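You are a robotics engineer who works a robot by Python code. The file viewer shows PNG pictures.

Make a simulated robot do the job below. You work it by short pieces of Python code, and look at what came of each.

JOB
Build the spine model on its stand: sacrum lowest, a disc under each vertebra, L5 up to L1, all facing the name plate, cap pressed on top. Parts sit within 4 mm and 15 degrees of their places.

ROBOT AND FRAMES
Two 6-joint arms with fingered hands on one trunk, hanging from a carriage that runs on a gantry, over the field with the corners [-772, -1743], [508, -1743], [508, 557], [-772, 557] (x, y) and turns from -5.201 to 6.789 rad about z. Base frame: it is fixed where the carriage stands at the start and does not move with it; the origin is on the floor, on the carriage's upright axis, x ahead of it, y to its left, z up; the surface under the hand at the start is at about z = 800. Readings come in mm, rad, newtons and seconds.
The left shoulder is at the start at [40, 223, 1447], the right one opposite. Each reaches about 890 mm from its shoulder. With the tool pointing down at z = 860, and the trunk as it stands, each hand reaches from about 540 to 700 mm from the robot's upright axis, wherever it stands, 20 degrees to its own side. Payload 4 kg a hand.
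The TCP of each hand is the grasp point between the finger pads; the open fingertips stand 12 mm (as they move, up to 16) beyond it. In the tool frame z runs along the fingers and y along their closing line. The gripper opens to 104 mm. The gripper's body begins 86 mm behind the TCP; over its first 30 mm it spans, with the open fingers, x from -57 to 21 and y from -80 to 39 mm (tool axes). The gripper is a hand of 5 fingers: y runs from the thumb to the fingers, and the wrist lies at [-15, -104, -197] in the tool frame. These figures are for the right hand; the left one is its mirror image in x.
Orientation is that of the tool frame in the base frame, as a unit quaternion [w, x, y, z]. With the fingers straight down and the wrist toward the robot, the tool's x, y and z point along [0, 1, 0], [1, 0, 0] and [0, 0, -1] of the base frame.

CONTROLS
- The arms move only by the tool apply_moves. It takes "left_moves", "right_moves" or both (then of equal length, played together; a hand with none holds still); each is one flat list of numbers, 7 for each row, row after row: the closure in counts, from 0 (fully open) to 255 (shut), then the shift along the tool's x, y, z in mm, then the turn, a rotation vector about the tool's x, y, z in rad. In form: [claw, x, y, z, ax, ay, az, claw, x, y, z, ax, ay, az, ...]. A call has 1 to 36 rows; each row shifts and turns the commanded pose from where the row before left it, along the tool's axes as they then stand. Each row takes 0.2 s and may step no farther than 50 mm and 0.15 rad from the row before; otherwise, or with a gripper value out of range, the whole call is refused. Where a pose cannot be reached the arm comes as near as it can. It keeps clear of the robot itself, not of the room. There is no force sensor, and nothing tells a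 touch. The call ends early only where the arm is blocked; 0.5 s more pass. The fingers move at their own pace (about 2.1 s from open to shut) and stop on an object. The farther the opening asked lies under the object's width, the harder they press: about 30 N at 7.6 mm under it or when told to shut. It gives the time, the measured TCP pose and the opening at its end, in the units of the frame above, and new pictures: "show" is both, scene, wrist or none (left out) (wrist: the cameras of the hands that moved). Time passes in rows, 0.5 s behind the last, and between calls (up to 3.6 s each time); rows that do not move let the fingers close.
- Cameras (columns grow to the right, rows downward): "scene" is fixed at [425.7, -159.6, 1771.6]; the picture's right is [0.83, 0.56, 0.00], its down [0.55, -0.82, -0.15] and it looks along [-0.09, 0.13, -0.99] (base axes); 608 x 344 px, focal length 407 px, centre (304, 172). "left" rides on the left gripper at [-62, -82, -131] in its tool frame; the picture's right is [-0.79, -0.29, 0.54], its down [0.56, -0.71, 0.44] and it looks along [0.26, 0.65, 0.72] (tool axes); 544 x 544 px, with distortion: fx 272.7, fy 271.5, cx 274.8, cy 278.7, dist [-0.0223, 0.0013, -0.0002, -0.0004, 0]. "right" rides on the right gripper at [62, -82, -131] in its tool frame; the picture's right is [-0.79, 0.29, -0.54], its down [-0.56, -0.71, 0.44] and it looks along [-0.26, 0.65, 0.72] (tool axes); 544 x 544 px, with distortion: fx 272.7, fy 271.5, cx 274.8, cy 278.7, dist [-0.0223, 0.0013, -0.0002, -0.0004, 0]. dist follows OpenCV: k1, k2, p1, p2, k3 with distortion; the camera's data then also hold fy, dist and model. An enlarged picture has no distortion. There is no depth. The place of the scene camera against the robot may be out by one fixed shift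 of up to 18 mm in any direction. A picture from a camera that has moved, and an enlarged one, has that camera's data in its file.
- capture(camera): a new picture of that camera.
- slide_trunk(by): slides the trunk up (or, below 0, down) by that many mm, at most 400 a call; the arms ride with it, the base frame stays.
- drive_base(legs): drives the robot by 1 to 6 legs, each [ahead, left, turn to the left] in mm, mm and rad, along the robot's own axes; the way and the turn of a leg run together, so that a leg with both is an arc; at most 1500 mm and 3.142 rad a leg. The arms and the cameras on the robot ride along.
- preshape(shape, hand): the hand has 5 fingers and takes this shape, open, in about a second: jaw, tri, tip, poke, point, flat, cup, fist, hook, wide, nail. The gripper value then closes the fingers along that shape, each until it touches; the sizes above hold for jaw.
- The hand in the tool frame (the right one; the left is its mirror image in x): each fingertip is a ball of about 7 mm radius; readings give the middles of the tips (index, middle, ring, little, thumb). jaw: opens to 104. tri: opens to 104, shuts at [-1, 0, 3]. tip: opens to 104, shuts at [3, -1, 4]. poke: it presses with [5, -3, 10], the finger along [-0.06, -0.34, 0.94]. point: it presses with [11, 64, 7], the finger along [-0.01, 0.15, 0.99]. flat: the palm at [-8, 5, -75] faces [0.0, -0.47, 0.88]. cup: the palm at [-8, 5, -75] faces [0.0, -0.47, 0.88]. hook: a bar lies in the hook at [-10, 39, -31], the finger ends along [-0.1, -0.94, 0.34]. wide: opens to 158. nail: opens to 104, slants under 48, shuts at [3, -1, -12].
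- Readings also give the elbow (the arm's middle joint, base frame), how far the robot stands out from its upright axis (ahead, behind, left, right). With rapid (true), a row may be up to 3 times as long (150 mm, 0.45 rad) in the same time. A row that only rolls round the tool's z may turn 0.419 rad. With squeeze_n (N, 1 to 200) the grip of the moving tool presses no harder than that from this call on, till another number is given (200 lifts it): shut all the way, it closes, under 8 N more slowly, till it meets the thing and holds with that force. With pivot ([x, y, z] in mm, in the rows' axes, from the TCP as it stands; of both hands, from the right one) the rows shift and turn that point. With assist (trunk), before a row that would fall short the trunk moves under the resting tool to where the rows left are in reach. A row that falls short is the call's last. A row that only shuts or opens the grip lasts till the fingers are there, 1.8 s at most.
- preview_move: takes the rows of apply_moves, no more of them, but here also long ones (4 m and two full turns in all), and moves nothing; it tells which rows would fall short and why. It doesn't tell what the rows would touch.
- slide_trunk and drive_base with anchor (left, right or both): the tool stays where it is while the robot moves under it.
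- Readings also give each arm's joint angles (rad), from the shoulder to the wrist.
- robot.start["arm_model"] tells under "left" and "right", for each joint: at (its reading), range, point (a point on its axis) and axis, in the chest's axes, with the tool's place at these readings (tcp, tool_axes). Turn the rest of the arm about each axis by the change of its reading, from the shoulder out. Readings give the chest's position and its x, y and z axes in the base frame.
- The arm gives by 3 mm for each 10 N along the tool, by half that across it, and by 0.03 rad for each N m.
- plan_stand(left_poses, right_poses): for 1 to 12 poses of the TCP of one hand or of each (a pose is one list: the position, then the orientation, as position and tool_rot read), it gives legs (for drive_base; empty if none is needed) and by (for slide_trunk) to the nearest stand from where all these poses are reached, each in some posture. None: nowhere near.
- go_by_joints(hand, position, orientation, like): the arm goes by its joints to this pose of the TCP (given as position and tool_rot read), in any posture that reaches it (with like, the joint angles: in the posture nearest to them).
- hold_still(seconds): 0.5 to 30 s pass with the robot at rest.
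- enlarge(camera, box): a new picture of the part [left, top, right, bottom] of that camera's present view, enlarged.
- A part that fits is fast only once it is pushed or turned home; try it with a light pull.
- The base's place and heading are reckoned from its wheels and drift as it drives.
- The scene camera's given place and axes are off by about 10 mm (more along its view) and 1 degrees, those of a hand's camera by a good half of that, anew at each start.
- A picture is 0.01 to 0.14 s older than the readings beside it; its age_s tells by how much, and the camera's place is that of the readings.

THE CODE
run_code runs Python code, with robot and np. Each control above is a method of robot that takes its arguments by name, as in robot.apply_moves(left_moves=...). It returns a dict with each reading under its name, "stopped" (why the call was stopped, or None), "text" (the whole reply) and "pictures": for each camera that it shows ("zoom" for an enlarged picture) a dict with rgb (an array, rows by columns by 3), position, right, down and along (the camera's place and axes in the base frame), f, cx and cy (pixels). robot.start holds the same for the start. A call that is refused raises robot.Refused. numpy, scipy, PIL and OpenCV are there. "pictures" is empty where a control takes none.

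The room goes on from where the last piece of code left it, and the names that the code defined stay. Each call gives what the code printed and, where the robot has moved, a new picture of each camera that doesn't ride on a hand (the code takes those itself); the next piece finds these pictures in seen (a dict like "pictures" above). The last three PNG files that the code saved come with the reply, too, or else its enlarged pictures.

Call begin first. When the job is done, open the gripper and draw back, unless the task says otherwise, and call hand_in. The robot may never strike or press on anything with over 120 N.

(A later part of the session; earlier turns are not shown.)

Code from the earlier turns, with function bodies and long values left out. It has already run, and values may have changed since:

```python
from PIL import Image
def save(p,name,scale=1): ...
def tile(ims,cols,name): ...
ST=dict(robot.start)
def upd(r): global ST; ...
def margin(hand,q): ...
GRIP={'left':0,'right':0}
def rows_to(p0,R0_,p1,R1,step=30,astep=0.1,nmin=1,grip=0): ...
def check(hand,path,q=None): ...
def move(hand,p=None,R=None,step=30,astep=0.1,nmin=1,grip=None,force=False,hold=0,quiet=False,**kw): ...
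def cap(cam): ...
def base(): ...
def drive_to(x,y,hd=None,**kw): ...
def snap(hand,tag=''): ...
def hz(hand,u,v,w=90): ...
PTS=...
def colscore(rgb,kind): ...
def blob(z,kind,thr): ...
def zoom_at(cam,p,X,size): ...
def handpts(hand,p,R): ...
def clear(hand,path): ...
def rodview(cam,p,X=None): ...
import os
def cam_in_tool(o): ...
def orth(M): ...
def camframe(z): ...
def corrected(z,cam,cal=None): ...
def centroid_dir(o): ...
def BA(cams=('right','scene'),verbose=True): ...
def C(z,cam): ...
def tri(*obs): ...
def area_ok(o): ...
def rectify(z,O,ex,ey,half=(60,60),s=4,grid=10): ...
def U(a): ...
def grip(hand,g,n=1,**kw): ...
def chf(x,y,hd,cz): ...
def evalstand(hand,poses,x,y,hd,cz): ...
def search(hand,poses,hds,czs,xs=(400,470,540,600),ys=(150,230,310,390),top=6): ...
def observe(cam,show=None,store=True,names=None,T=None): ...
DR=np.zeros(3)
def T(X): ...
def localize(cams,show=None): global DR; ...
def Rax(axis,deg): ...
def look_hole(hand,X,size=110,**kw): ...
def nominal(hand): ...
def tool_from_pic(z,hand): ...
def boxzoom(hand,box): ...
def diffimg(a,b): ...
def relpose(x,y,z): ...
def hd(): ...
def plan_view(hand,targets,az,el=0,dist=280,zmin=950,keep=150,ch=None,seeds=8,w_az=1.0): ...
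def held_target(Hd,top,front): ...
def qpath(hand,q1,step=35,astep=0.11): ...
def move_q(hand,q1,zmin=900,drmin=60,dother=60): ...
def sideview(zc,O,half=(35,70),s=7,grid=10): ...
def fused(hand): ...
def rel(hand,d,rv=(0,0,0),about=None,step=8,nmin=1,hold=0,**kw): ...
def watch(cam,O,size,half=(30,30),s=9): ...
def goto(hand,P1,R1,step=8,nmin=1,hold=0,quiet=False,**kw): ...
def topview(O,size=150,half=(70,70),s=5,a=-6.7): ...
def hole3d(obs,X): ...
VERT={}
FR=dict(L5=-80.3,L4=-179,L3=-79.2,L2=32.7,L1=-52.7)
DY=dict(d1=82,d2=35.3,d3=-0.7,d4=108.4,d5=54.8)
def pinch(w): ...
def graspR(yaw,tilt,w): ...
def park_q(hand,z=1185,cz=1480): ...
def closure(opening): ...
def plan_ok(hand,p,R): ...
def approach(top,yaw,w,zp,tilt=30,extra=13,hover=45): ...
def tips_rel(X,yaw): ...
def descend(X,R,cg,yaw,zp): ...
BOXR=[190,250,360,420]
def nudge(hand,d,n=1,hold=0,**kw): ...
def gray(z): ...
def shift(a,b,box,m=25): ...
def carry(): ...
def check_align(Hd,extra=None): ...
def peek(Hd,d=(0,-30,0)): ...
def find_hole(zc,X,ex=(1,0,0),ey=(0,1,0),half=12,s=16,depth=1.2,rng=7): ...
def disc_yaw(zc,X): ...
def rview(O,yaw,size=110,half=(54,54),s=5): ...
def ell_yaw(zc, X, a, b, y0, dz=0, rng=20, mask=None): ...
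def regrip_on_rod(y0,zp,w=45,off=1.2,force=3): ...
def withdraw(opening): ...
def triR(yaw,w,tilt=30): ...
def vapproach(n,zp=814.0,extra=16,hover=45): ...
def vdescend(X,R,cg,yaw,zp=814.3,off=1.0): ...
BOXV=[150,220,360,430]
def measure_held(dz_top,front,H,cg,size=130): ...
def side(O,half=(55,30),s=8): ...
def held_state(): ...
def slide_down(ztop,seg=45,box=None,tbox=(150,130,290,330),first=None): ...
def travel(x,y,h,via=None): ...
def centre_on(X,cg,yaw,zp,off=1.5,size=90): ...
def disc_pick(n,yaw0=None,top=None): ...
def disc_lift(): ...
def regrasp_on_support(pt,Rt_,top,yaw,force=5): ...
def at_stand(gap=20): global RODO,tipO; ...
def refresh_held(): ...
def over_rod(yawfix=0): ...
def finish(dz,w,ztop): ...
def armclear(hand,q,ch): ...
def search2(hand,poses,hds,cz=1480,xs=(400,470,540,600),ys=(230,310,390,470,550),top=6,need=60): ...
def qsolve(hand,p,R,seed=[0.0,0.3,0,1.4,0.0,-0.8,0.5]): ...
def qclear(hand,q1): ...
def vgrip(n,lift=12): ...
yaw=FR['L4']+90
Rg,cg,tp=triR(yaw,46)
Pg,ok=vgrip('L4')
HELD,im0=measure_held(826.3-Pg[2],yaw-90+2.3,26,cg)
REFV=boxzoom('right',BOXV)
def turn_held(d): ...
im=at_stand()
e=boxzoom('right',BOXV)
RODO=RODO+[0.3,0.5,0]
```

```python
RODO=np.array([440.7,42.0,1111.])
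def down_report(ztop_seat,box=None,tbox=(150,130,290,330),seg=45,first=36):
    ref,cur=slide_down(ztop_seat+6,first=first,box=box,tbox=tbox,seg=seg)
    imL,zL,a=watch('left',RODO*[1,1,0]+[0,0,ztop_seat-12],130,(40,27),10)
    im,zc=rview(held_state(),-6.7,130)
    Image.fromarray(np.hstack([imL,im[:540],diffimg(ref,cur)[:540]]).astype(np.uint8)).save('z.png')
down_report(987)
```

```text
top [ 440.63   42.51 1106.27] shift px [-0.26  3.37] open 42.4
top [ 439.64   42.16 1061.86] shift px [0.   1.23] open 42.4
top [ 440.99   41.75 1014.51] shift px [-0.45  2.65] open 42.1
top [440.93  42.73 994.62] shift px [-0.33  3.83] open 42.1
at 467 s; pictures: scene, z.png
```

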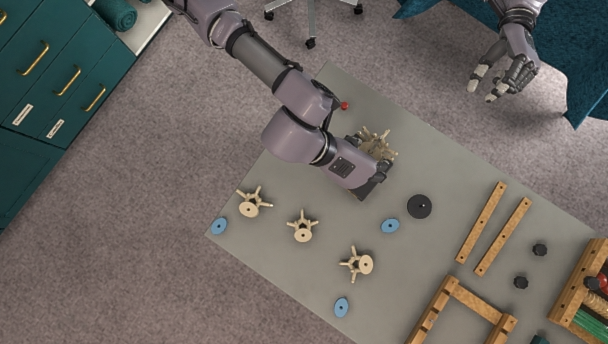

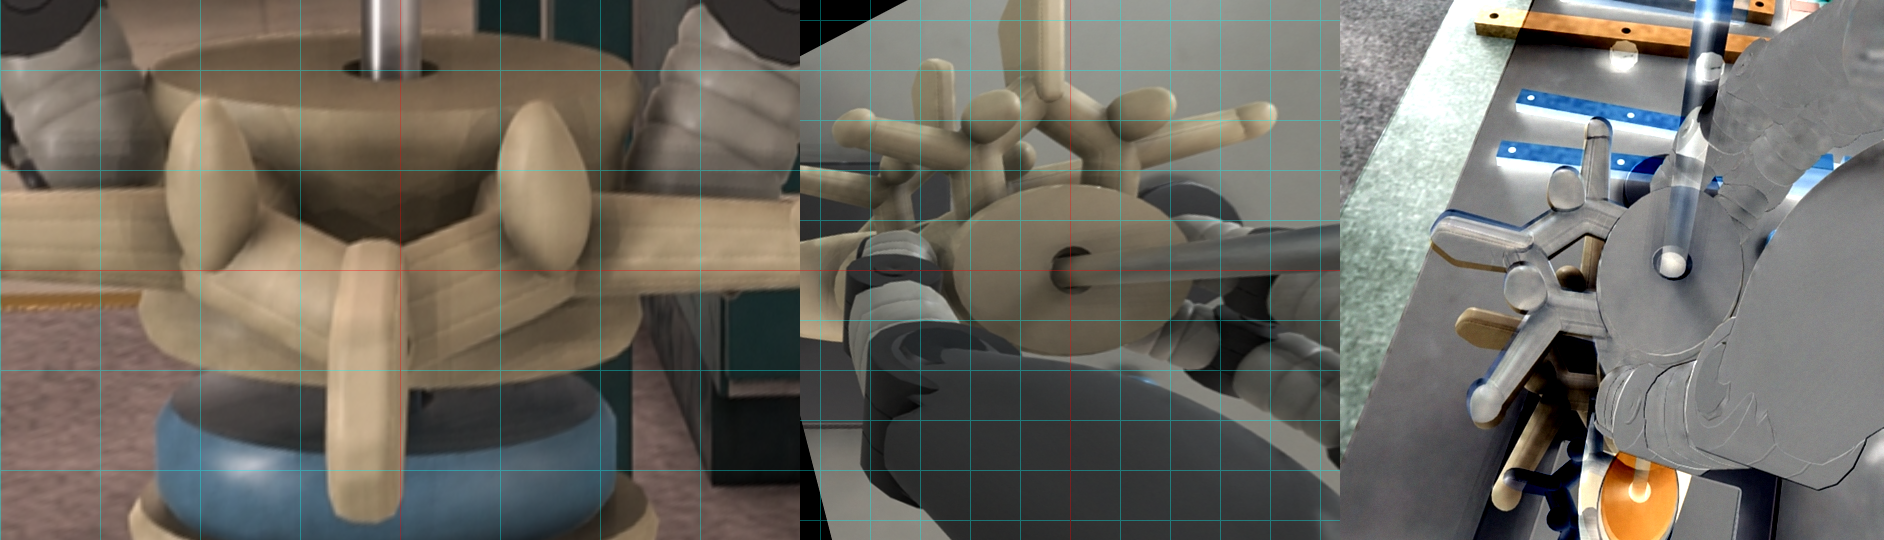

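```python
zS=finish(6.6,49,987.5); STACK=992
for n in ('d5','d4','d1'):
  for yy in (DY[n],DY[n]-180):
    print(n,yy); Rg,cg=graspR(yy,30,45); R2,_=graspR(FR['L1']+90,30,45)
    o=search2('right',[(PTS[n]+[0,0,5],Rg),(PTS[n]+[0,0,130],Rg),(VERT['L1']+[0,0,30],R2),(VERT['L1']+[0,0,5],R2)],(0,15,30,45,60,75),xs=(340,400,470,540),ys=(150,230,310,390,470),top=2)
```

```text
d5 54.8
(0.54, 134, 85, 15, 400, 230, 79, array([-0.55,  0.56,  0.  ,  1.62,  1.44, -0.71, -0.63]))
(0.52, 240, 276, 0, 340, 310, 79, array([-0.37,  0.77,  0.  ,  1.18,  1.84, -1.06, -1.18]))
d5 -125.2
d4 108.4
(0.23, 123, -484, 75, 340, 390, 111, array([-0.32, -0.15,  0.  ,  1.41, -0.57, -0.36,  1.34]))
(0.19, 128, -278, 45, 340, 310, 111, array([-0.52, -0.19,  0.  ,  1.71,  0.35, -0.52,  0.06]))
d4 -71.6
(0.56, 79, 94, 15, 400, 470, 111, array([-0.4 ,  0.57,  0.  ,  1.51,  1.45, -0.8 , -0.63]))
(0.52, 187, 133, 0, 400, 390, 104, array([-0.4 ,  0.5 ,  0.  ,  1.56,  1.36, -0.99, -0.76]))
d1 82
(0.56, -161, -343, 45, 340, 230, 111, array([ 0.23,  0.18,  0.  ,  1.01,  0.73, -0.61,  0.01]))
(0.48, -127, -444, 60, 340, 230, 111, array([ 0.11,  0.2 ,  0.  ,  1.11,  0.48, -0.48,  0.44]))
d1 -98
at 475 s; pictures: scene, z.png
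```

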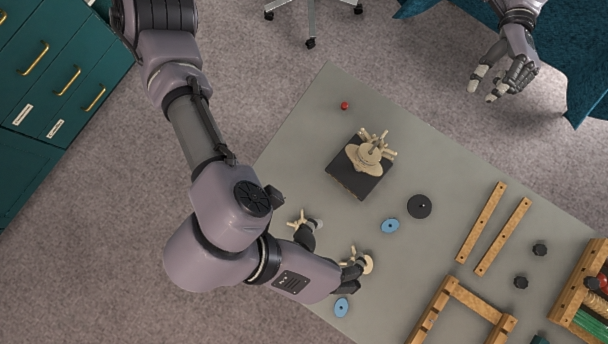

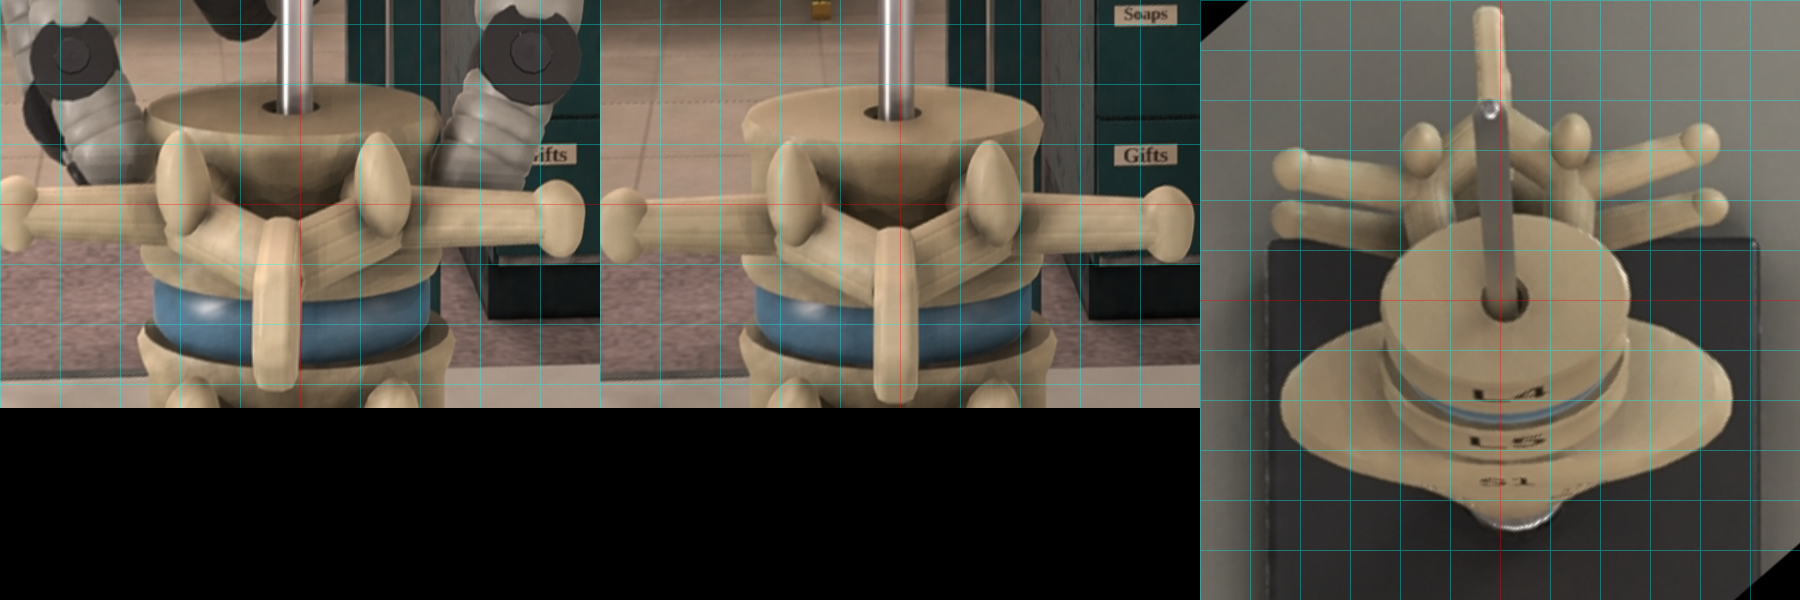

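```python
upd(robot.preshape(shape='tip',hand='right')); GRIP['right']=0
travel(134,85,15)
p=localize(['right'])
X,Rg,cg,yaw=disc_pick('d5')
```

```text
rows 18 zmin 1010 rod 245 other 392
left [ 548.3  688.6 1184.1] [0.33, 0.686, 0.0, 1.805, 1.182, -1.377, 0.248]
rows 6 zmin 1173 rod 81 other 620
right [ 428.    23.4 1183.4] [0.326, 0.682, 0.0, 1.82, 1.168, -1.384, 0.255]
base [124.0, 82.8, 0.257] chest [126.2, 83.1, 1478.9] R [733.4, -108.3, 1183.9] L [563.6, 548.9, 1182.3]
right [('d5', 1.0)]
DR [ 0.38 -0.39 -0.03] res [array([0., 0.])]
((True, array([ 0.03,  0.29,  0.  ,  1.56,  1.01, -1.33, -0.46]), (np.float64(0.64), np.float64(0.08))), (911, 140))
hole (array([580.33, -33.43, 810.5 ]), 38.4) vs predicted [580.27 -34.12 810.5 ] open 57.4
centre nudge [-0.47 -0.22 -2.9 ] (array([580.02, -33.37, 810.74]), 34.1)
0 813.1 [0.01 0.  ] [-0.01 -0.09]
1 811.2 [0.01 0.03] [ 0.01 -0.13]
2 811.3 [0.02 0.03] [ 0.02 -0.17]
3 809.7 [-1.31 -0.92] [ 0.08 -0.3 ]
at 495 s; pictures: scene, z.png
```

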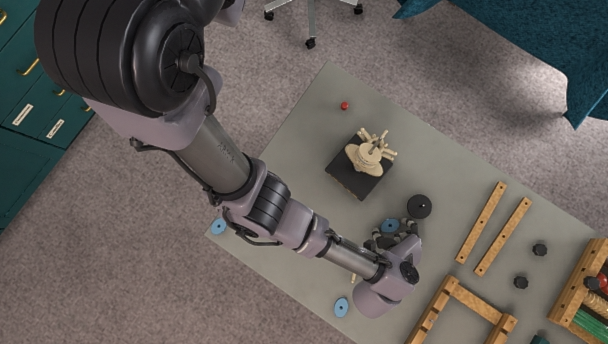

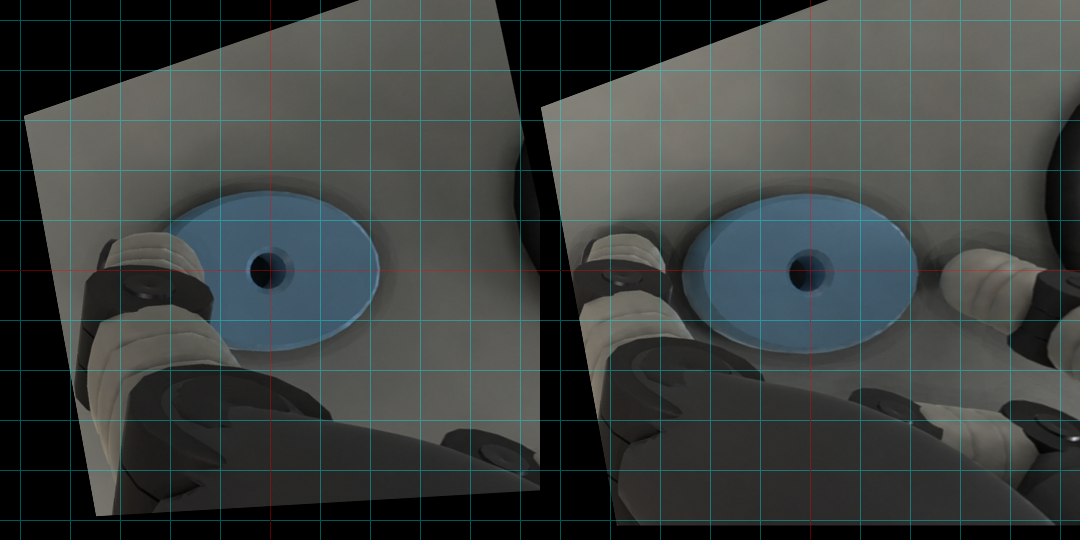

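```python
def disc_to_support(yaw,cg):
    global HELD
    Pg,ok,b,c=disc_lift(); assert ok
    HELD,im0=measure_held(810.5-Pg[2],yaw-90,10,cg,90)
    L1top=T(VERT['L1']); L1top[2]=826.5
    pt,Rt_=held_target(HELD,L1top+[0,0,10],FR['L1']+DR[2])
    nudge('right',[0,0,40],6)
    pl=plan_ok('right',pt+[0,0,22],Rt_); print(pl); assert pl[0][0] and pl[1][1]>50
    move('right',pt+[0,0,22],Rt_,step=14,astep=0.08,hold=2)
    print('open',ST['right_opening']); assert ST['right_opening']>37
    return pt,Rt_,L1top
pt,Rt_,L1top=disc_to_support(yaw,cg)
HELD=regrasp_on_support(pt,Rt_,L1top+[0,0,10],FR['L1']+90+DR[2])
```

```text
grip z 810.2615783680374 open 42.1 41.4 shift [0.56 0.5 ]
held {'top': array([ 4.69, -0.8 ,  2.49]), 'up': array([ 0.5 , -0.06, -0.86]), 'front': array([-0.85,  0.13, -0.5 ]), 'H': 10} score 23.9
((True, array([-0.58,  0.62,  0.  ,  1.72,  1.4 , -0.71, -0.51]), (np.float64(0.57), np.float64(0.11))), (849, 136))
right at [ 425.2 -174.3  856.3] err [ 0.5  -0.16 -1.96] rot err [-0.   -0.   -0.03] open 41.8 (np.float64(0.57), np.float64(0.05))
open 41.8
right [ 424.27 -173.59  836.23] err [-0.43  0.55 -0.23] rot [ 0.01  0.04 -0.02] open 41.9
centre nudge [-0.71  1.61 -3.46] (array([ 420.22, -169.29,  836.2 ]), 27.2)
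yaw fit (70.0, 45.76674707987455, 0.5, 0.6, 0.6) 37.26674707987455
grip z 833.8382899612388 open 40.4 40.4 shift [-2.02 -1.26]
held {'top': array([ 5.01, -0.03, -0.18]), 'up': array([ 0.5 , -0.06, -0.86]), 'front': array([-0.85,  0.14, -0.5 ]), 'H': 10} score 23.9
at 512 s; pictures: scene, z.png
```

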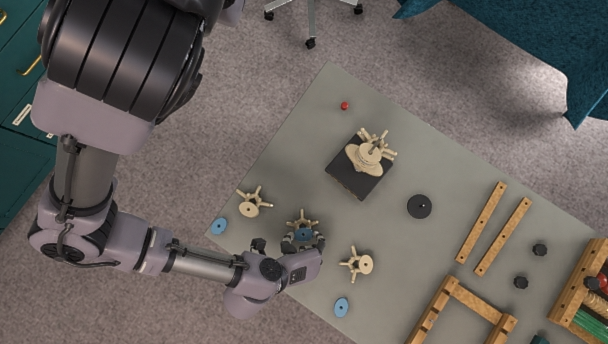

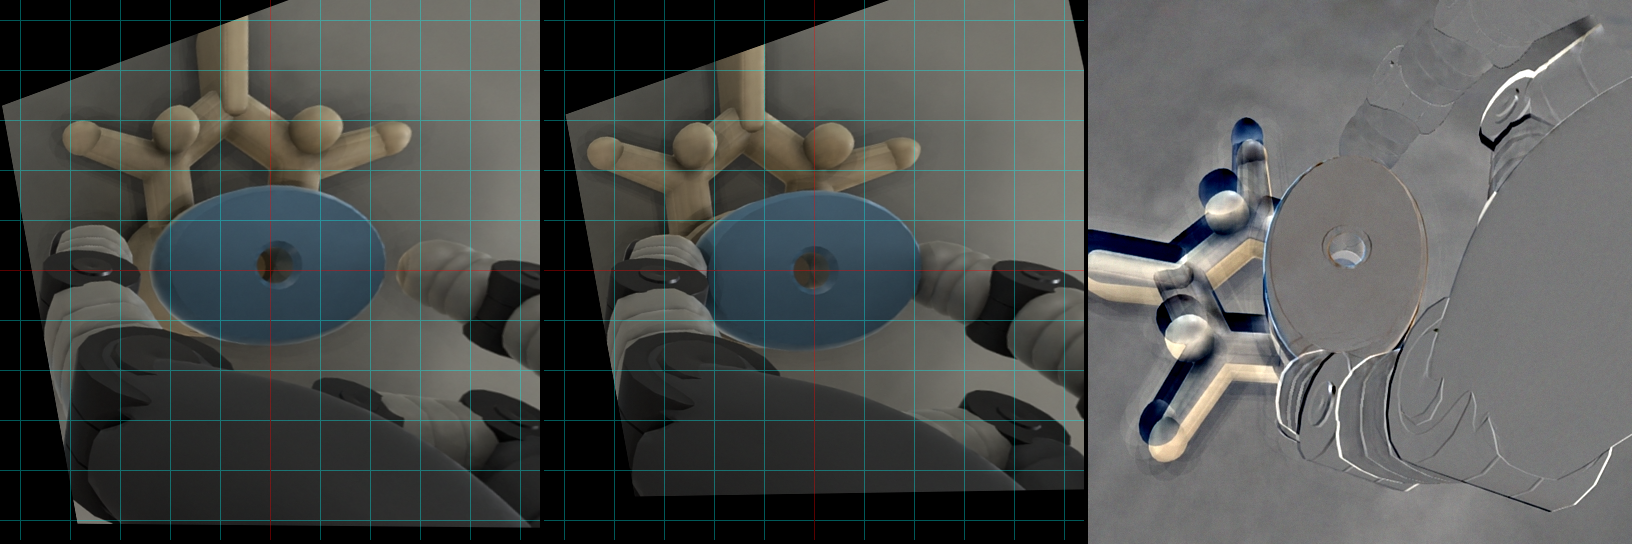

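```python
PTS.pop('d5',None)
REFR=boxzoom('right',BOXR)
carry()
im=at_stand()
e=boxzoom('right',BOXR); print(ST['right_opening'])
imL,zL,a=watch('left',RODO+[0,0,12],110,(36,26),10)
Image.fromarray(np.hstack([im,imL,np.asarray(e['rgb'])[:520]]).astype(np.uint8)).save('z.png')
```

```text
((True, array([ 0.21,  0.54,  0.  ,  2.05,  0.83, -1.45,  0.61]), (np.float64(0.36), np.float64(0.13))), (909, 167))
right at [ 700.4  -68.8 1176.6] err [-0.85  0.91 -0.74] rot err [-0.03  0.01  0.5 ] open 40.2 (np.float64(0.36), np.float64(0.11))
base [-33.4, 439.7, -0.181] chest [-33.4, 440.2, 1478.9] R [424.8, 60.2, 1177.4] L [558.9, 679.3, 1183.6]
rows 18 zmin 991 rod 211 other 209
left [ 558.7  231.5 1056.5] [0.651, -0.161, 0.0, 0.661, 1.744, -0.997, -1.335]
40.1
at 528 s; pictures: scene, z.png
```

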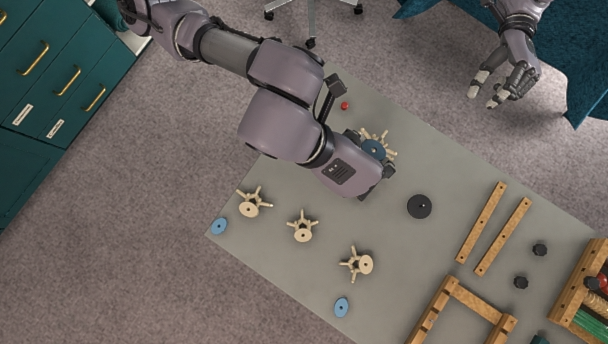

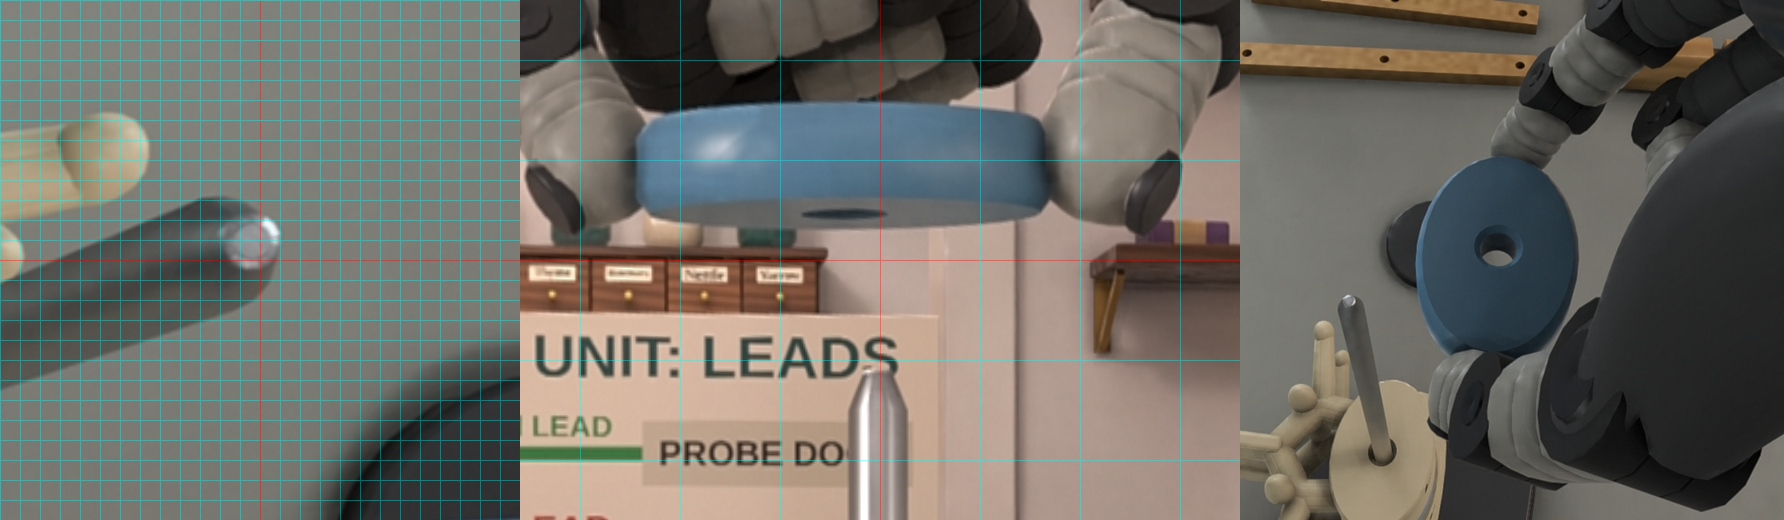

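```python
RODO=RODO+[-0.3,0.5,0]; tipO=RODO.copy()
h=over_rod(-5)
```

```text
held moved [-0.06  0.    0.  ] 29.6
right [ 438.64   38.1  1123.04] err [-0.28 -0.44 -0.3 ] rot [ 0.02 -0.12  0.2 ] open 40.1
left image right dir -185 | right image right dir -96 | hole (array([ 440.2 ,   43.06, 1125.15]), 28.7) rod [ 440.4   42.5 1111. ] bottom gap 4.1
at 530 s; pictures: scene, al.png
```

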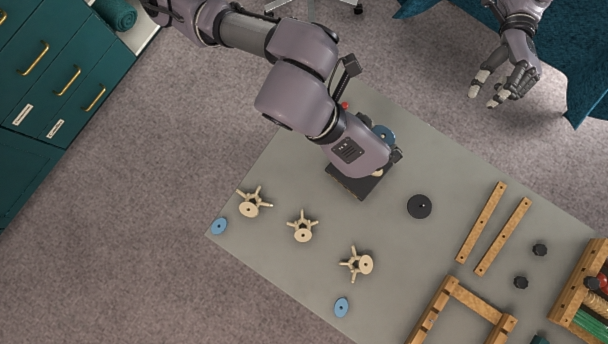

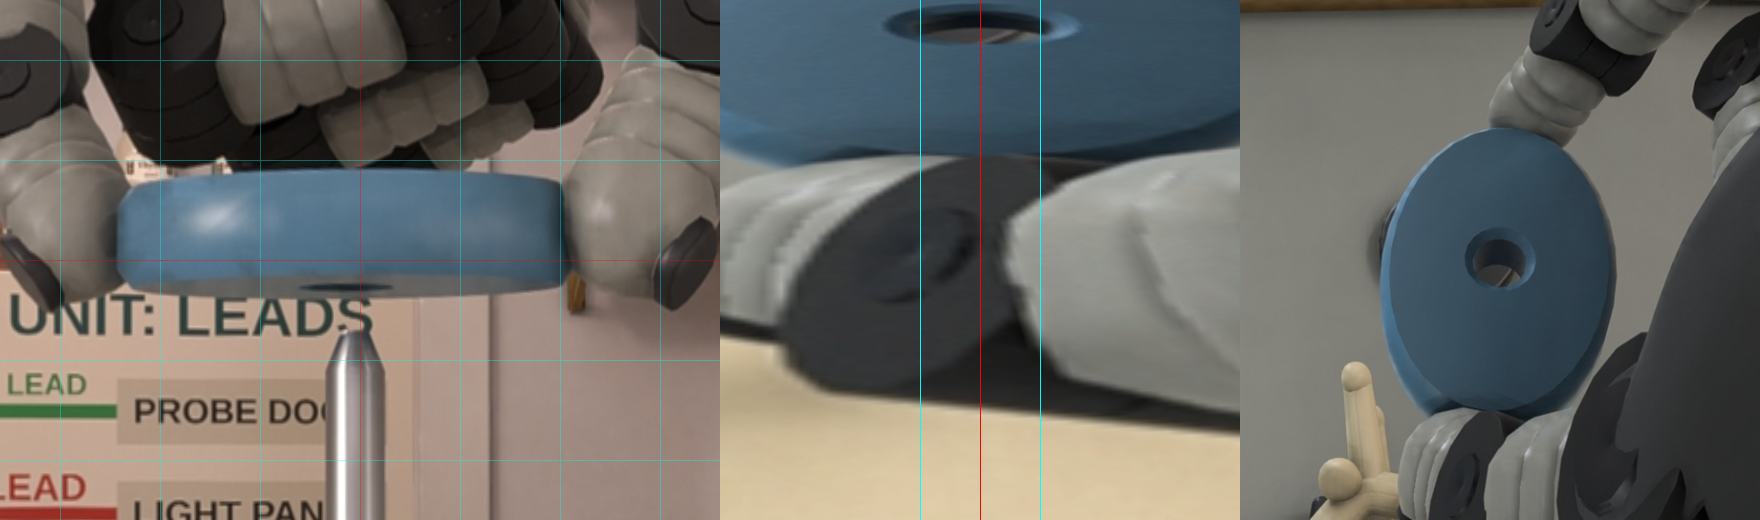

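```python
RODO=np.array([439.8,42.3,1111.])
nudge('right',[-0.8,-0.3,-0.5],1,hold=1)
down_report(997,box=BOXR,tbox=(280,20,380,110),seg=36,first=20)
```

```text
top [ 440.08   41.72 1104.4 ] shift px [ 0.24 -0.08] open 40.1
top [ 439.7    43.14 1068.53] shift px [0.04 0.16] open 40.0
top [ 439.47   42.94 1032.19] shift px [-0.03  0.29] open 40.0
top [ 439.29   42.32 1003.33] shift px [0.09 0.24] open 40.0
at 537 s; pictures: scene, z.png
```

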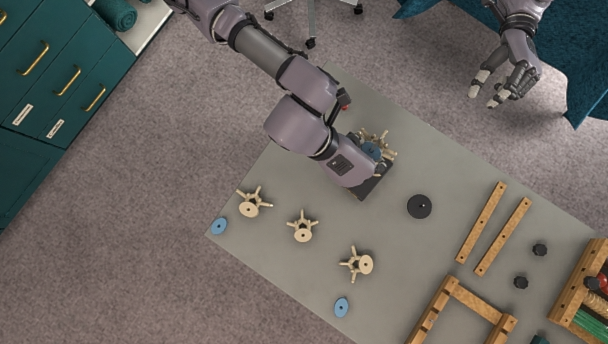

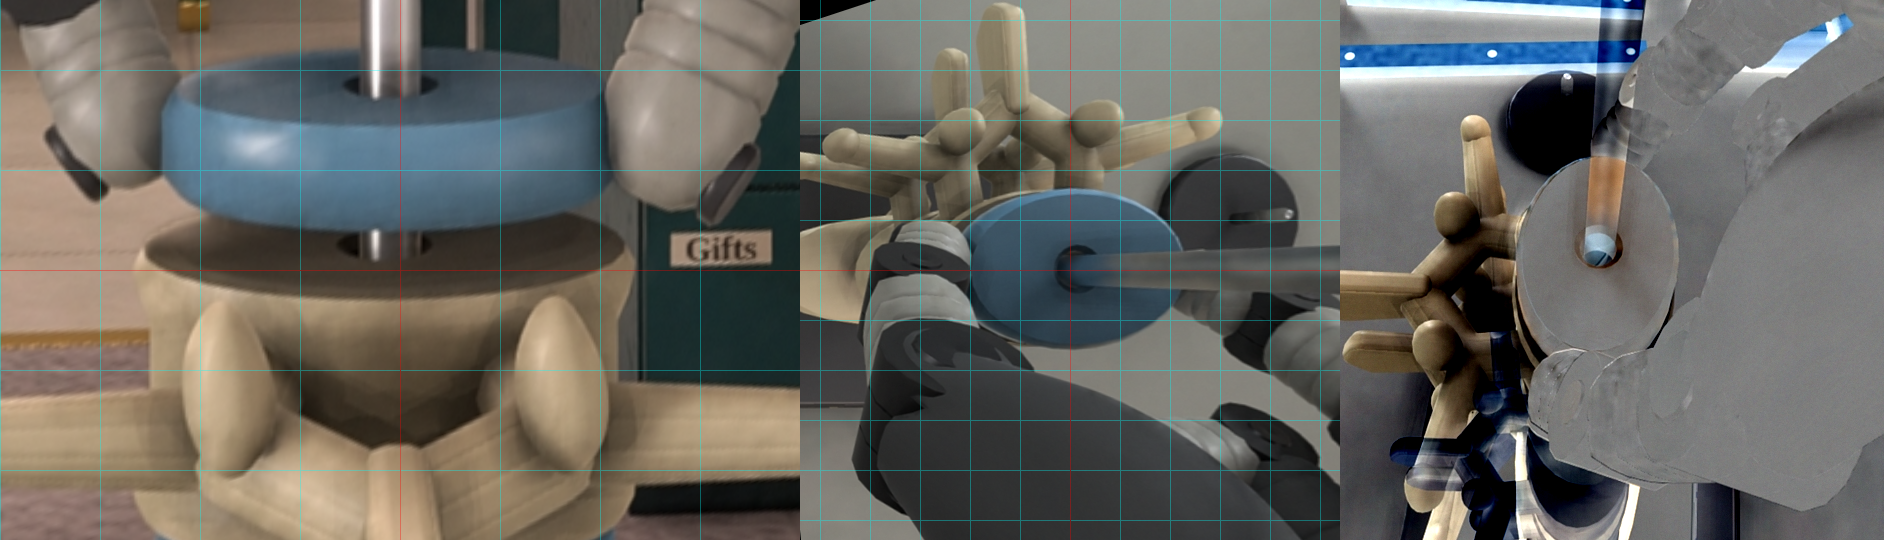

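```python
zS=finish(5.4,45,997.5); print(disc_yaw(zS,np.array([441.2,41.9,997.5]))); STACK=1000
os.replace('z.png','f.png'); Image.open('f.png').save('f.png')
upd(robot.preshape(shape='tri',hand='right')); GRIP['right']=0
travel(-110,150,-4)
p=localize(['right','left'])
X,Rg,cg,yaw=vapproach('L3')
```

```text
(np.float64(-5.651526942445939), array([-0.16, -0.16]))
rows 18 zmin 1010 rod 240 other 391
left [ 559.5  679.1 1185.8] [0.328, 0.689, 0.0, 1.817, 1.173, -1.379, 0.253]
rows 6 zmin 1173 rod 88 other 621
right [ 437.8   10.2 1184. ] [0.332, 0.684, 0.0, 1.812, 1.171, -1.391, 0.253]
base [-109.1, 156.8, -0.062] chest [-107.4, 155.8, 1480.8] R [409.9, -218.7, 1184.0] L [454.6, 460.5, 1185.1]
right [('cap', 0.34)]
left [('d4', 0.93), ('cap', 0.33)]
DR [-0.4   0.86 -0.03] res [array([-0.6,  1.3]), array([ 0.3, -0.5]), array([ 0.4, -0.9])]
((True, array([-0.15,  0.56,  0.  ,  1.65,  1.25, -0.96, -0.29]), (np.float64(0.68), np.float64(0.08))), (925, 223)) (array([ 0.07,  0.4 ,  0.  ,  1.07,  1.36, -0.91, -0.77]), np.float64(0.08790680383634854))
hole (array([ 280.5 , -192.93,  826.  ]), 30.1) vs predicted [ 280.   -191.68  826.  ] open 61.2
at 562 s; pictures: scene, f.png, z.png
```

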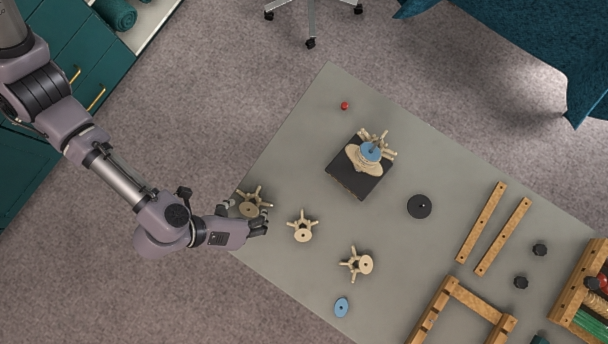

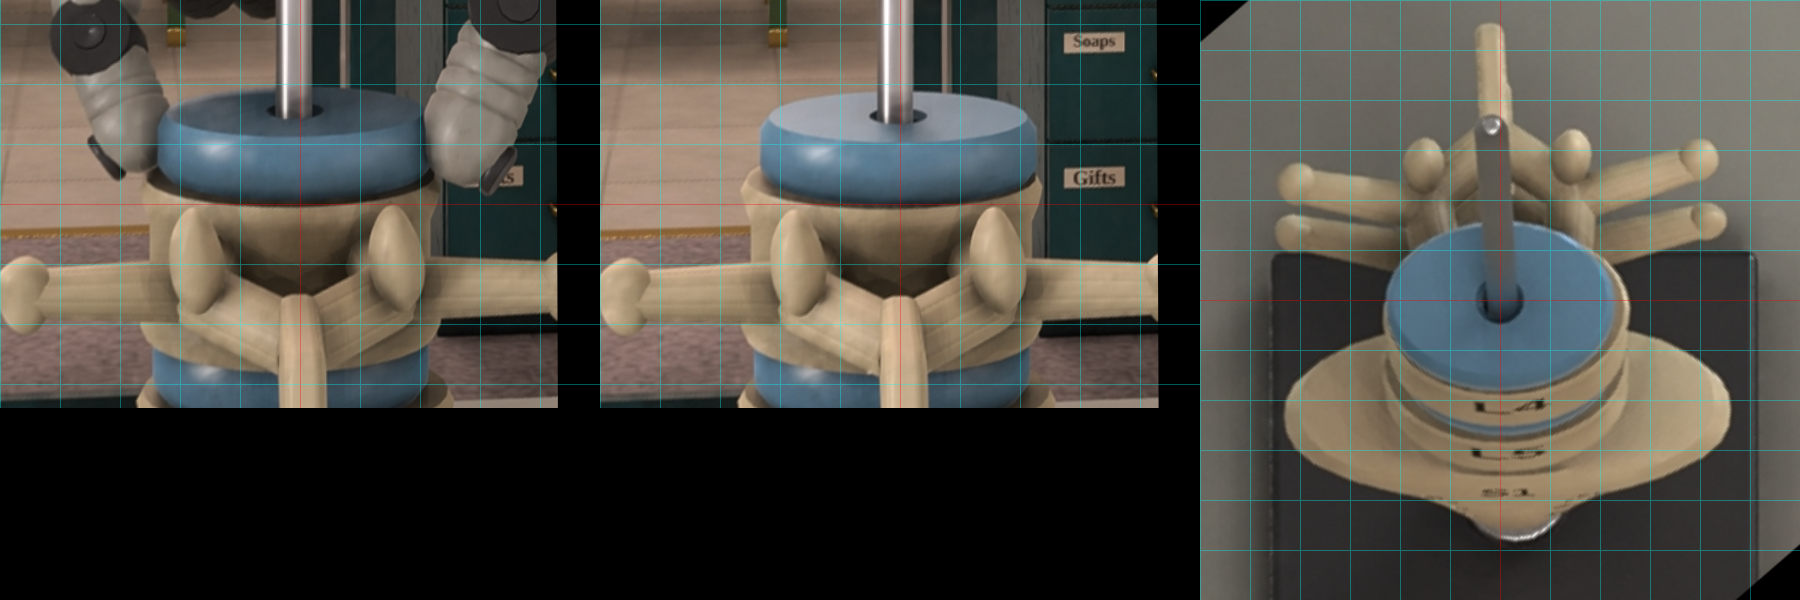

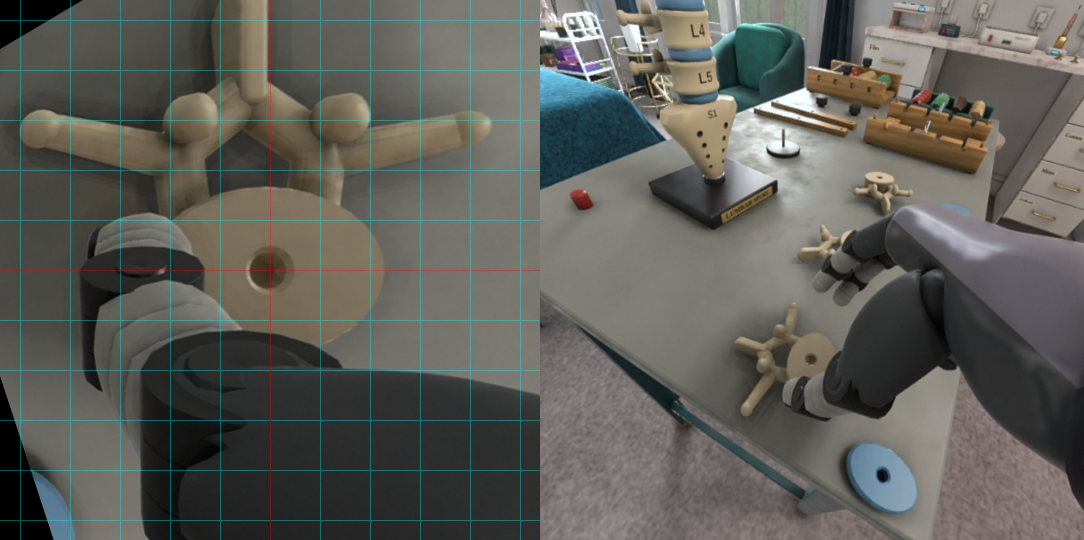

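```python
X[2]=826.3
im=vdescend(X,Rg,cg,yaw,zp=814.5)
Pg,ok=vgrip('L3'); assert ok
HELD,im0=measure_held(826.3-Pg[2],yaw-90,26,cg)
tile([im,im0],2,'z.png'); REFV=boxzoom('right',BOXV)
```

```text
final nudge [-2.31 -0.02 -4.27] (array([ 280.  , -192.62,  825.87]), 28.4)
[ 279.94 -192.85  817.94] [ 280.99 -193.28  817.7 ]
[ 279.8  -192.88  817.86] 40.7 40.6 [[7.4, 28.6, 4.7], [-10.6, 26.9, 3.9]] [-0.1, -28.0, 3.1]
held {'top': array([ 4.99,  1.52, -6.83]), 'up': array([ 0.5 ,  0.02, -0.87]), 'front': array([-0.87, -0.  , -0.5 ]), 'H': 26} score 29.1
at 569 s; pictures: scene, g.png, z.png
```

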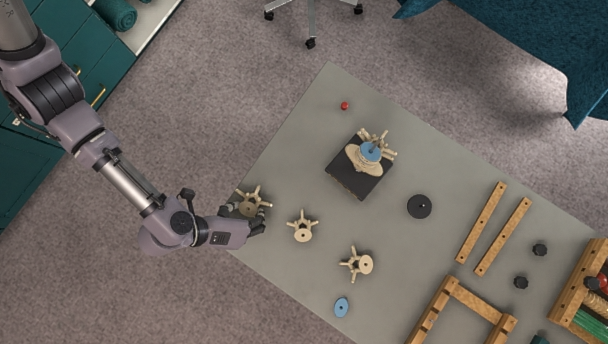

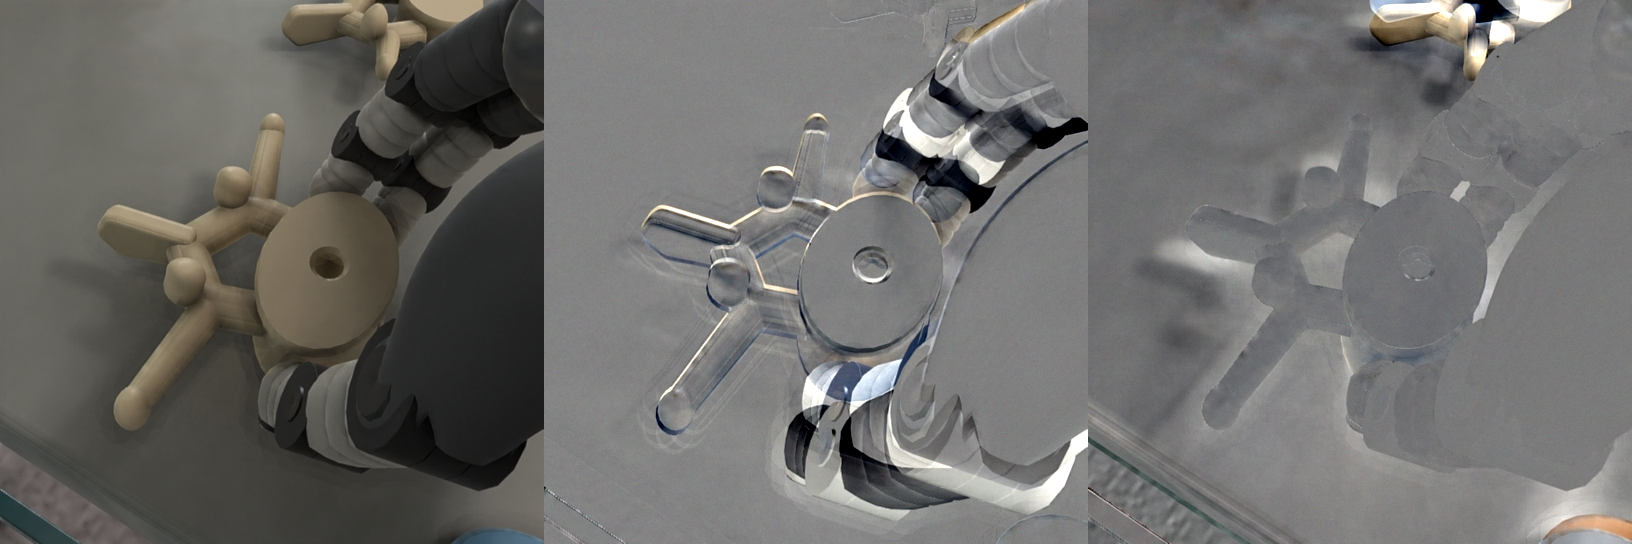

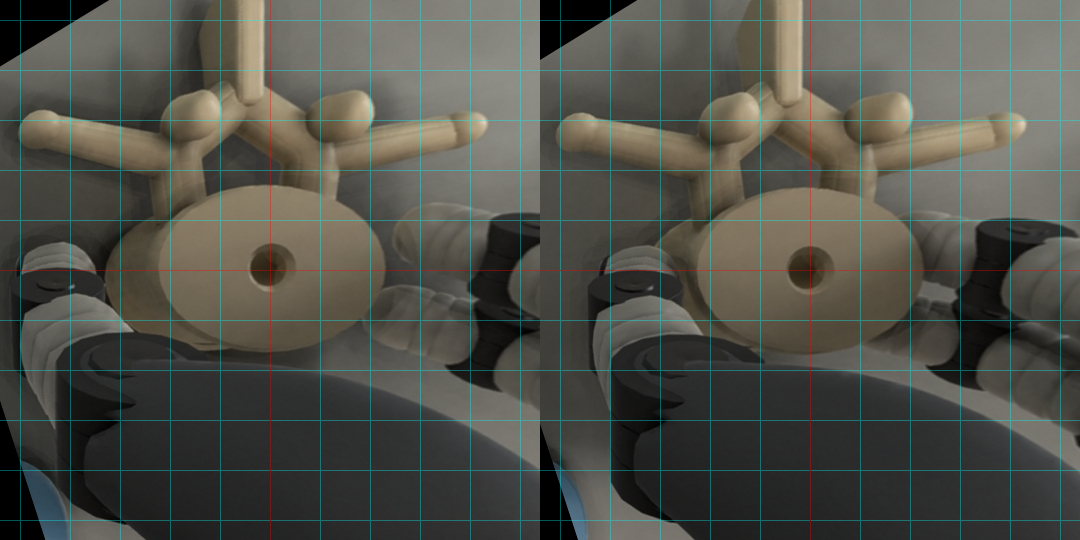

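```python
turn_held(0.8)
carry()
RODO=np.array([440.4,42.3,1111.]); tipO=RODO.copy()
im=at_stand(); save({'rgb':im},'t.png')
h=over_rod()
```

```text
((True, array([ 0.18,  0.58,  0.  ,  2.04,  0.93, -1.33,  0.46]), (np.float64(0.48), np.float64(0.12))), (918, 193))
right at [ 390.1 -167.9 1171.4] err [-0.5  -2.05 -0.16] rot err [-0.12  0.12  0.02] open 40.6 (np.float64(0.48), np.float64(0.1))
base [-35.4, 440.3, -0.182] chest [-34.2, 444.4, 1479.3] R [423.8, 66.1, 1170.9] L [558.3, 684.6, 1186.6]
rows 18 zmin 991 rod 215 other 170
left [ 562.9  238.  1054.5] [0.691, -0.154, 0.0, 0.586, 1.777, -1.007, -1.381]
held moved [-0.19  0.19  0.  ] 42.3
right [ 440.63   40.91 1133.66] err [ 1.47 -0.48  0.1 ] rot [ 0.02 -0.18  0.  ] open 40.7
left image right dir -185 | right image right dir -88 | hole (array([ 442.47,   41.54, 1141.76]), 42.6) rod [ 440.4   42.3 1111. ] bottom gap 4.8
at 586 s; pictures: scene, t.png, al.png
```

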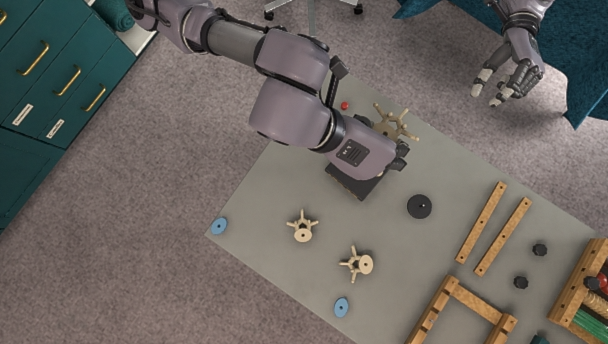

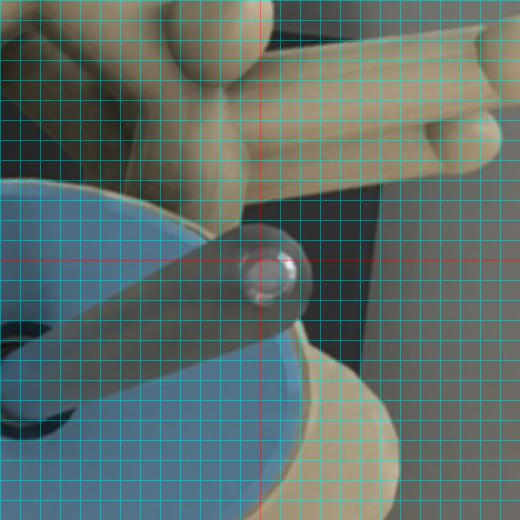

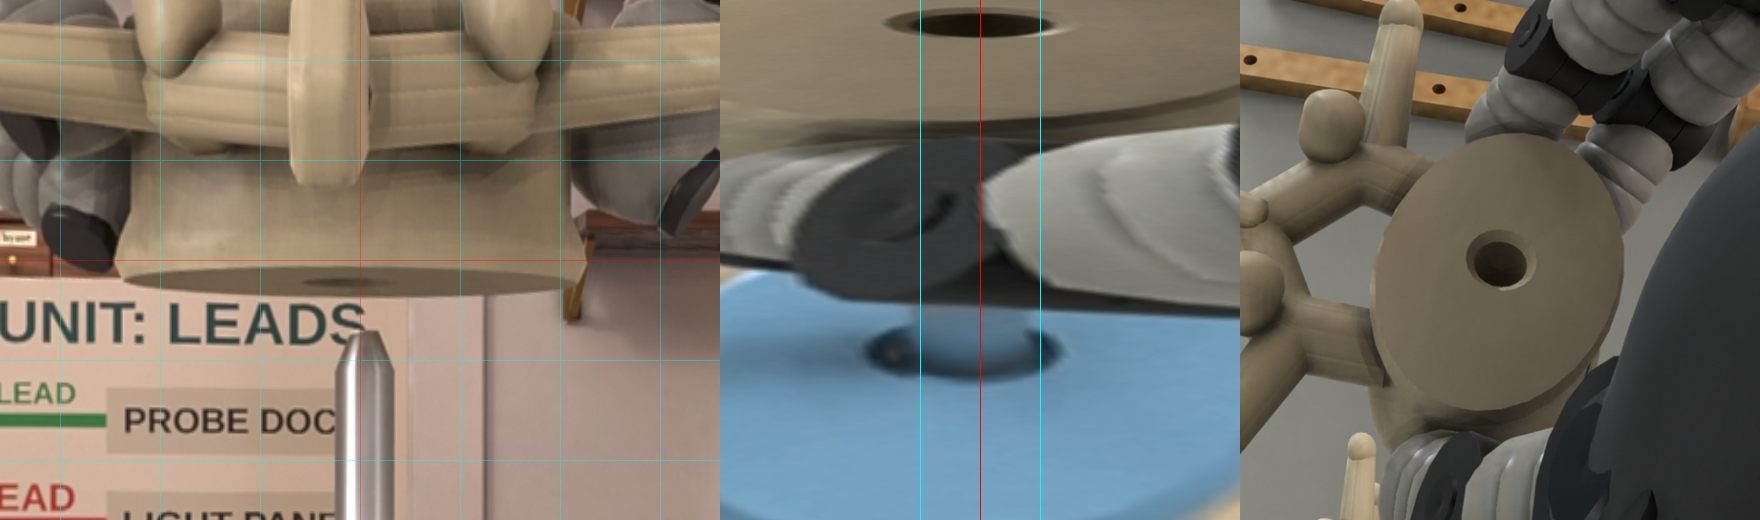

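```python
RODO=np.array([440.5,41.9,1111.])
nudge('right',[-1.5,0.4,-1],1,hold=1)
down_report(1023)
```

```text
top [ 439.1    42.62 1104.21] shift px [-0.87 -1.73] open 40.8
top [ 440.95   40.26 1057.54] shift px [-1.73 -2.04] open 40.9
top [ 439.06   42.47 1030.75] shift px [-1.36 -0.18] open 39.9
at 593 s; pictures: scene, z.png
```

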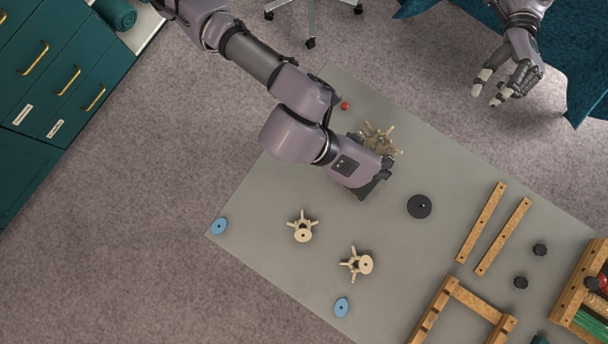

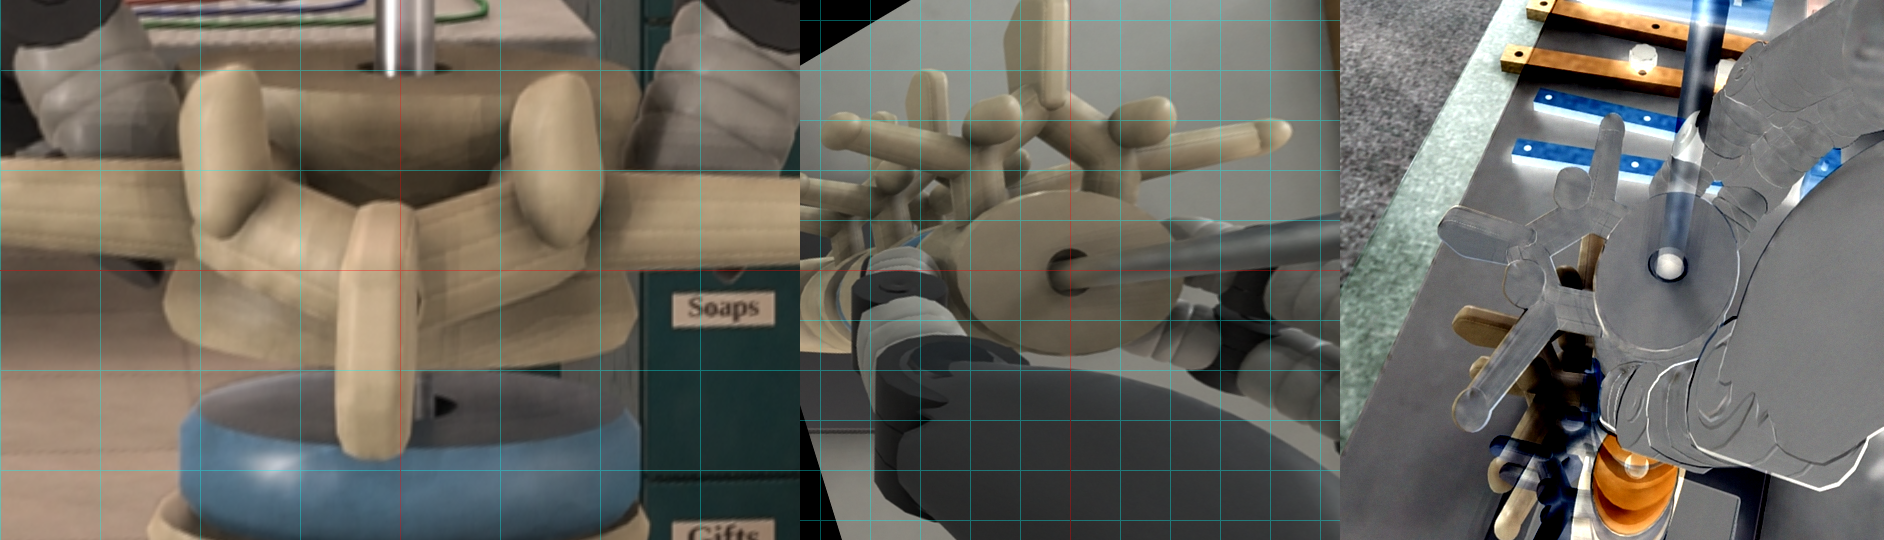

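```python
zS=finish(8.0,46,1023.5); STACK=1028
Image.open('z.png').save('f.png')
upd(robot.preshape(shape='tip',hand='right')); GRIP['right']=0
travel(-161,-343,45)
p=localize(['right','left'])
X,Rg,cg,yaw=disc_pick('d1')
```

```text
rows 18 zmin 1010 rod 247 other 383
left [ 553.1  683.7 1183.5] [0.325, 0.688, 0.0, 1.82, 1.171, -1.381, 0.255]
rows 6 zmin 1173 rod 87 other 619
right [ 435.4   14.1 1182.5] [0.325, 0.688, 0.0, 1.813, 1.171, -1.377, 0.253]
base [-152.7, -334.9, 0.805] chest [-153.4, -331.7, 1479.7] R [467.7, -179.3, 1181.9] L [-22.8, 292.2, 1182.6]
right [('d4', 1.0), ('cap', 0.35)]
left [('cap', 0.35)]
DR [ 1.21  0.04 -0.01] res [array([-0.3,  0.4]), array([-0.7,  0.9]), array([ 1.7, -2.5])]
((True, array([-0.27,  0.4 ,  0.  ,  1.83,  1.08, -1.17, -0.36]), (np.float64(0.58), np.float64(0.07))), (911, 175))
hole (array([ 241.7, -265.3,  810.5]), 35.3) vs predicted [ 243.51 -264.93  810.5 ] open 57.7
centre nudge [-0.76  0.44 -3.98] (array([ 243.45, -264.87,  810.14]), 33.0)
0 811.6 [-0.01 -0.05] [ 0.   -0.01]
1 811.8 [-0.01 -0.05] [-0.  0.]
2 809.8 [-0.01 -0.05] [ 0.01 -0.02]
3 809.5 [-0.04  0.18] [-0.07  0.44]
4 810.1 [-0.01  0.32] [-0.1   0.45]
5 810.1 [-0.28  0.63] [-0.11  0.6 ]
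at 626 s; pictures: scene, f.png, z.png
```

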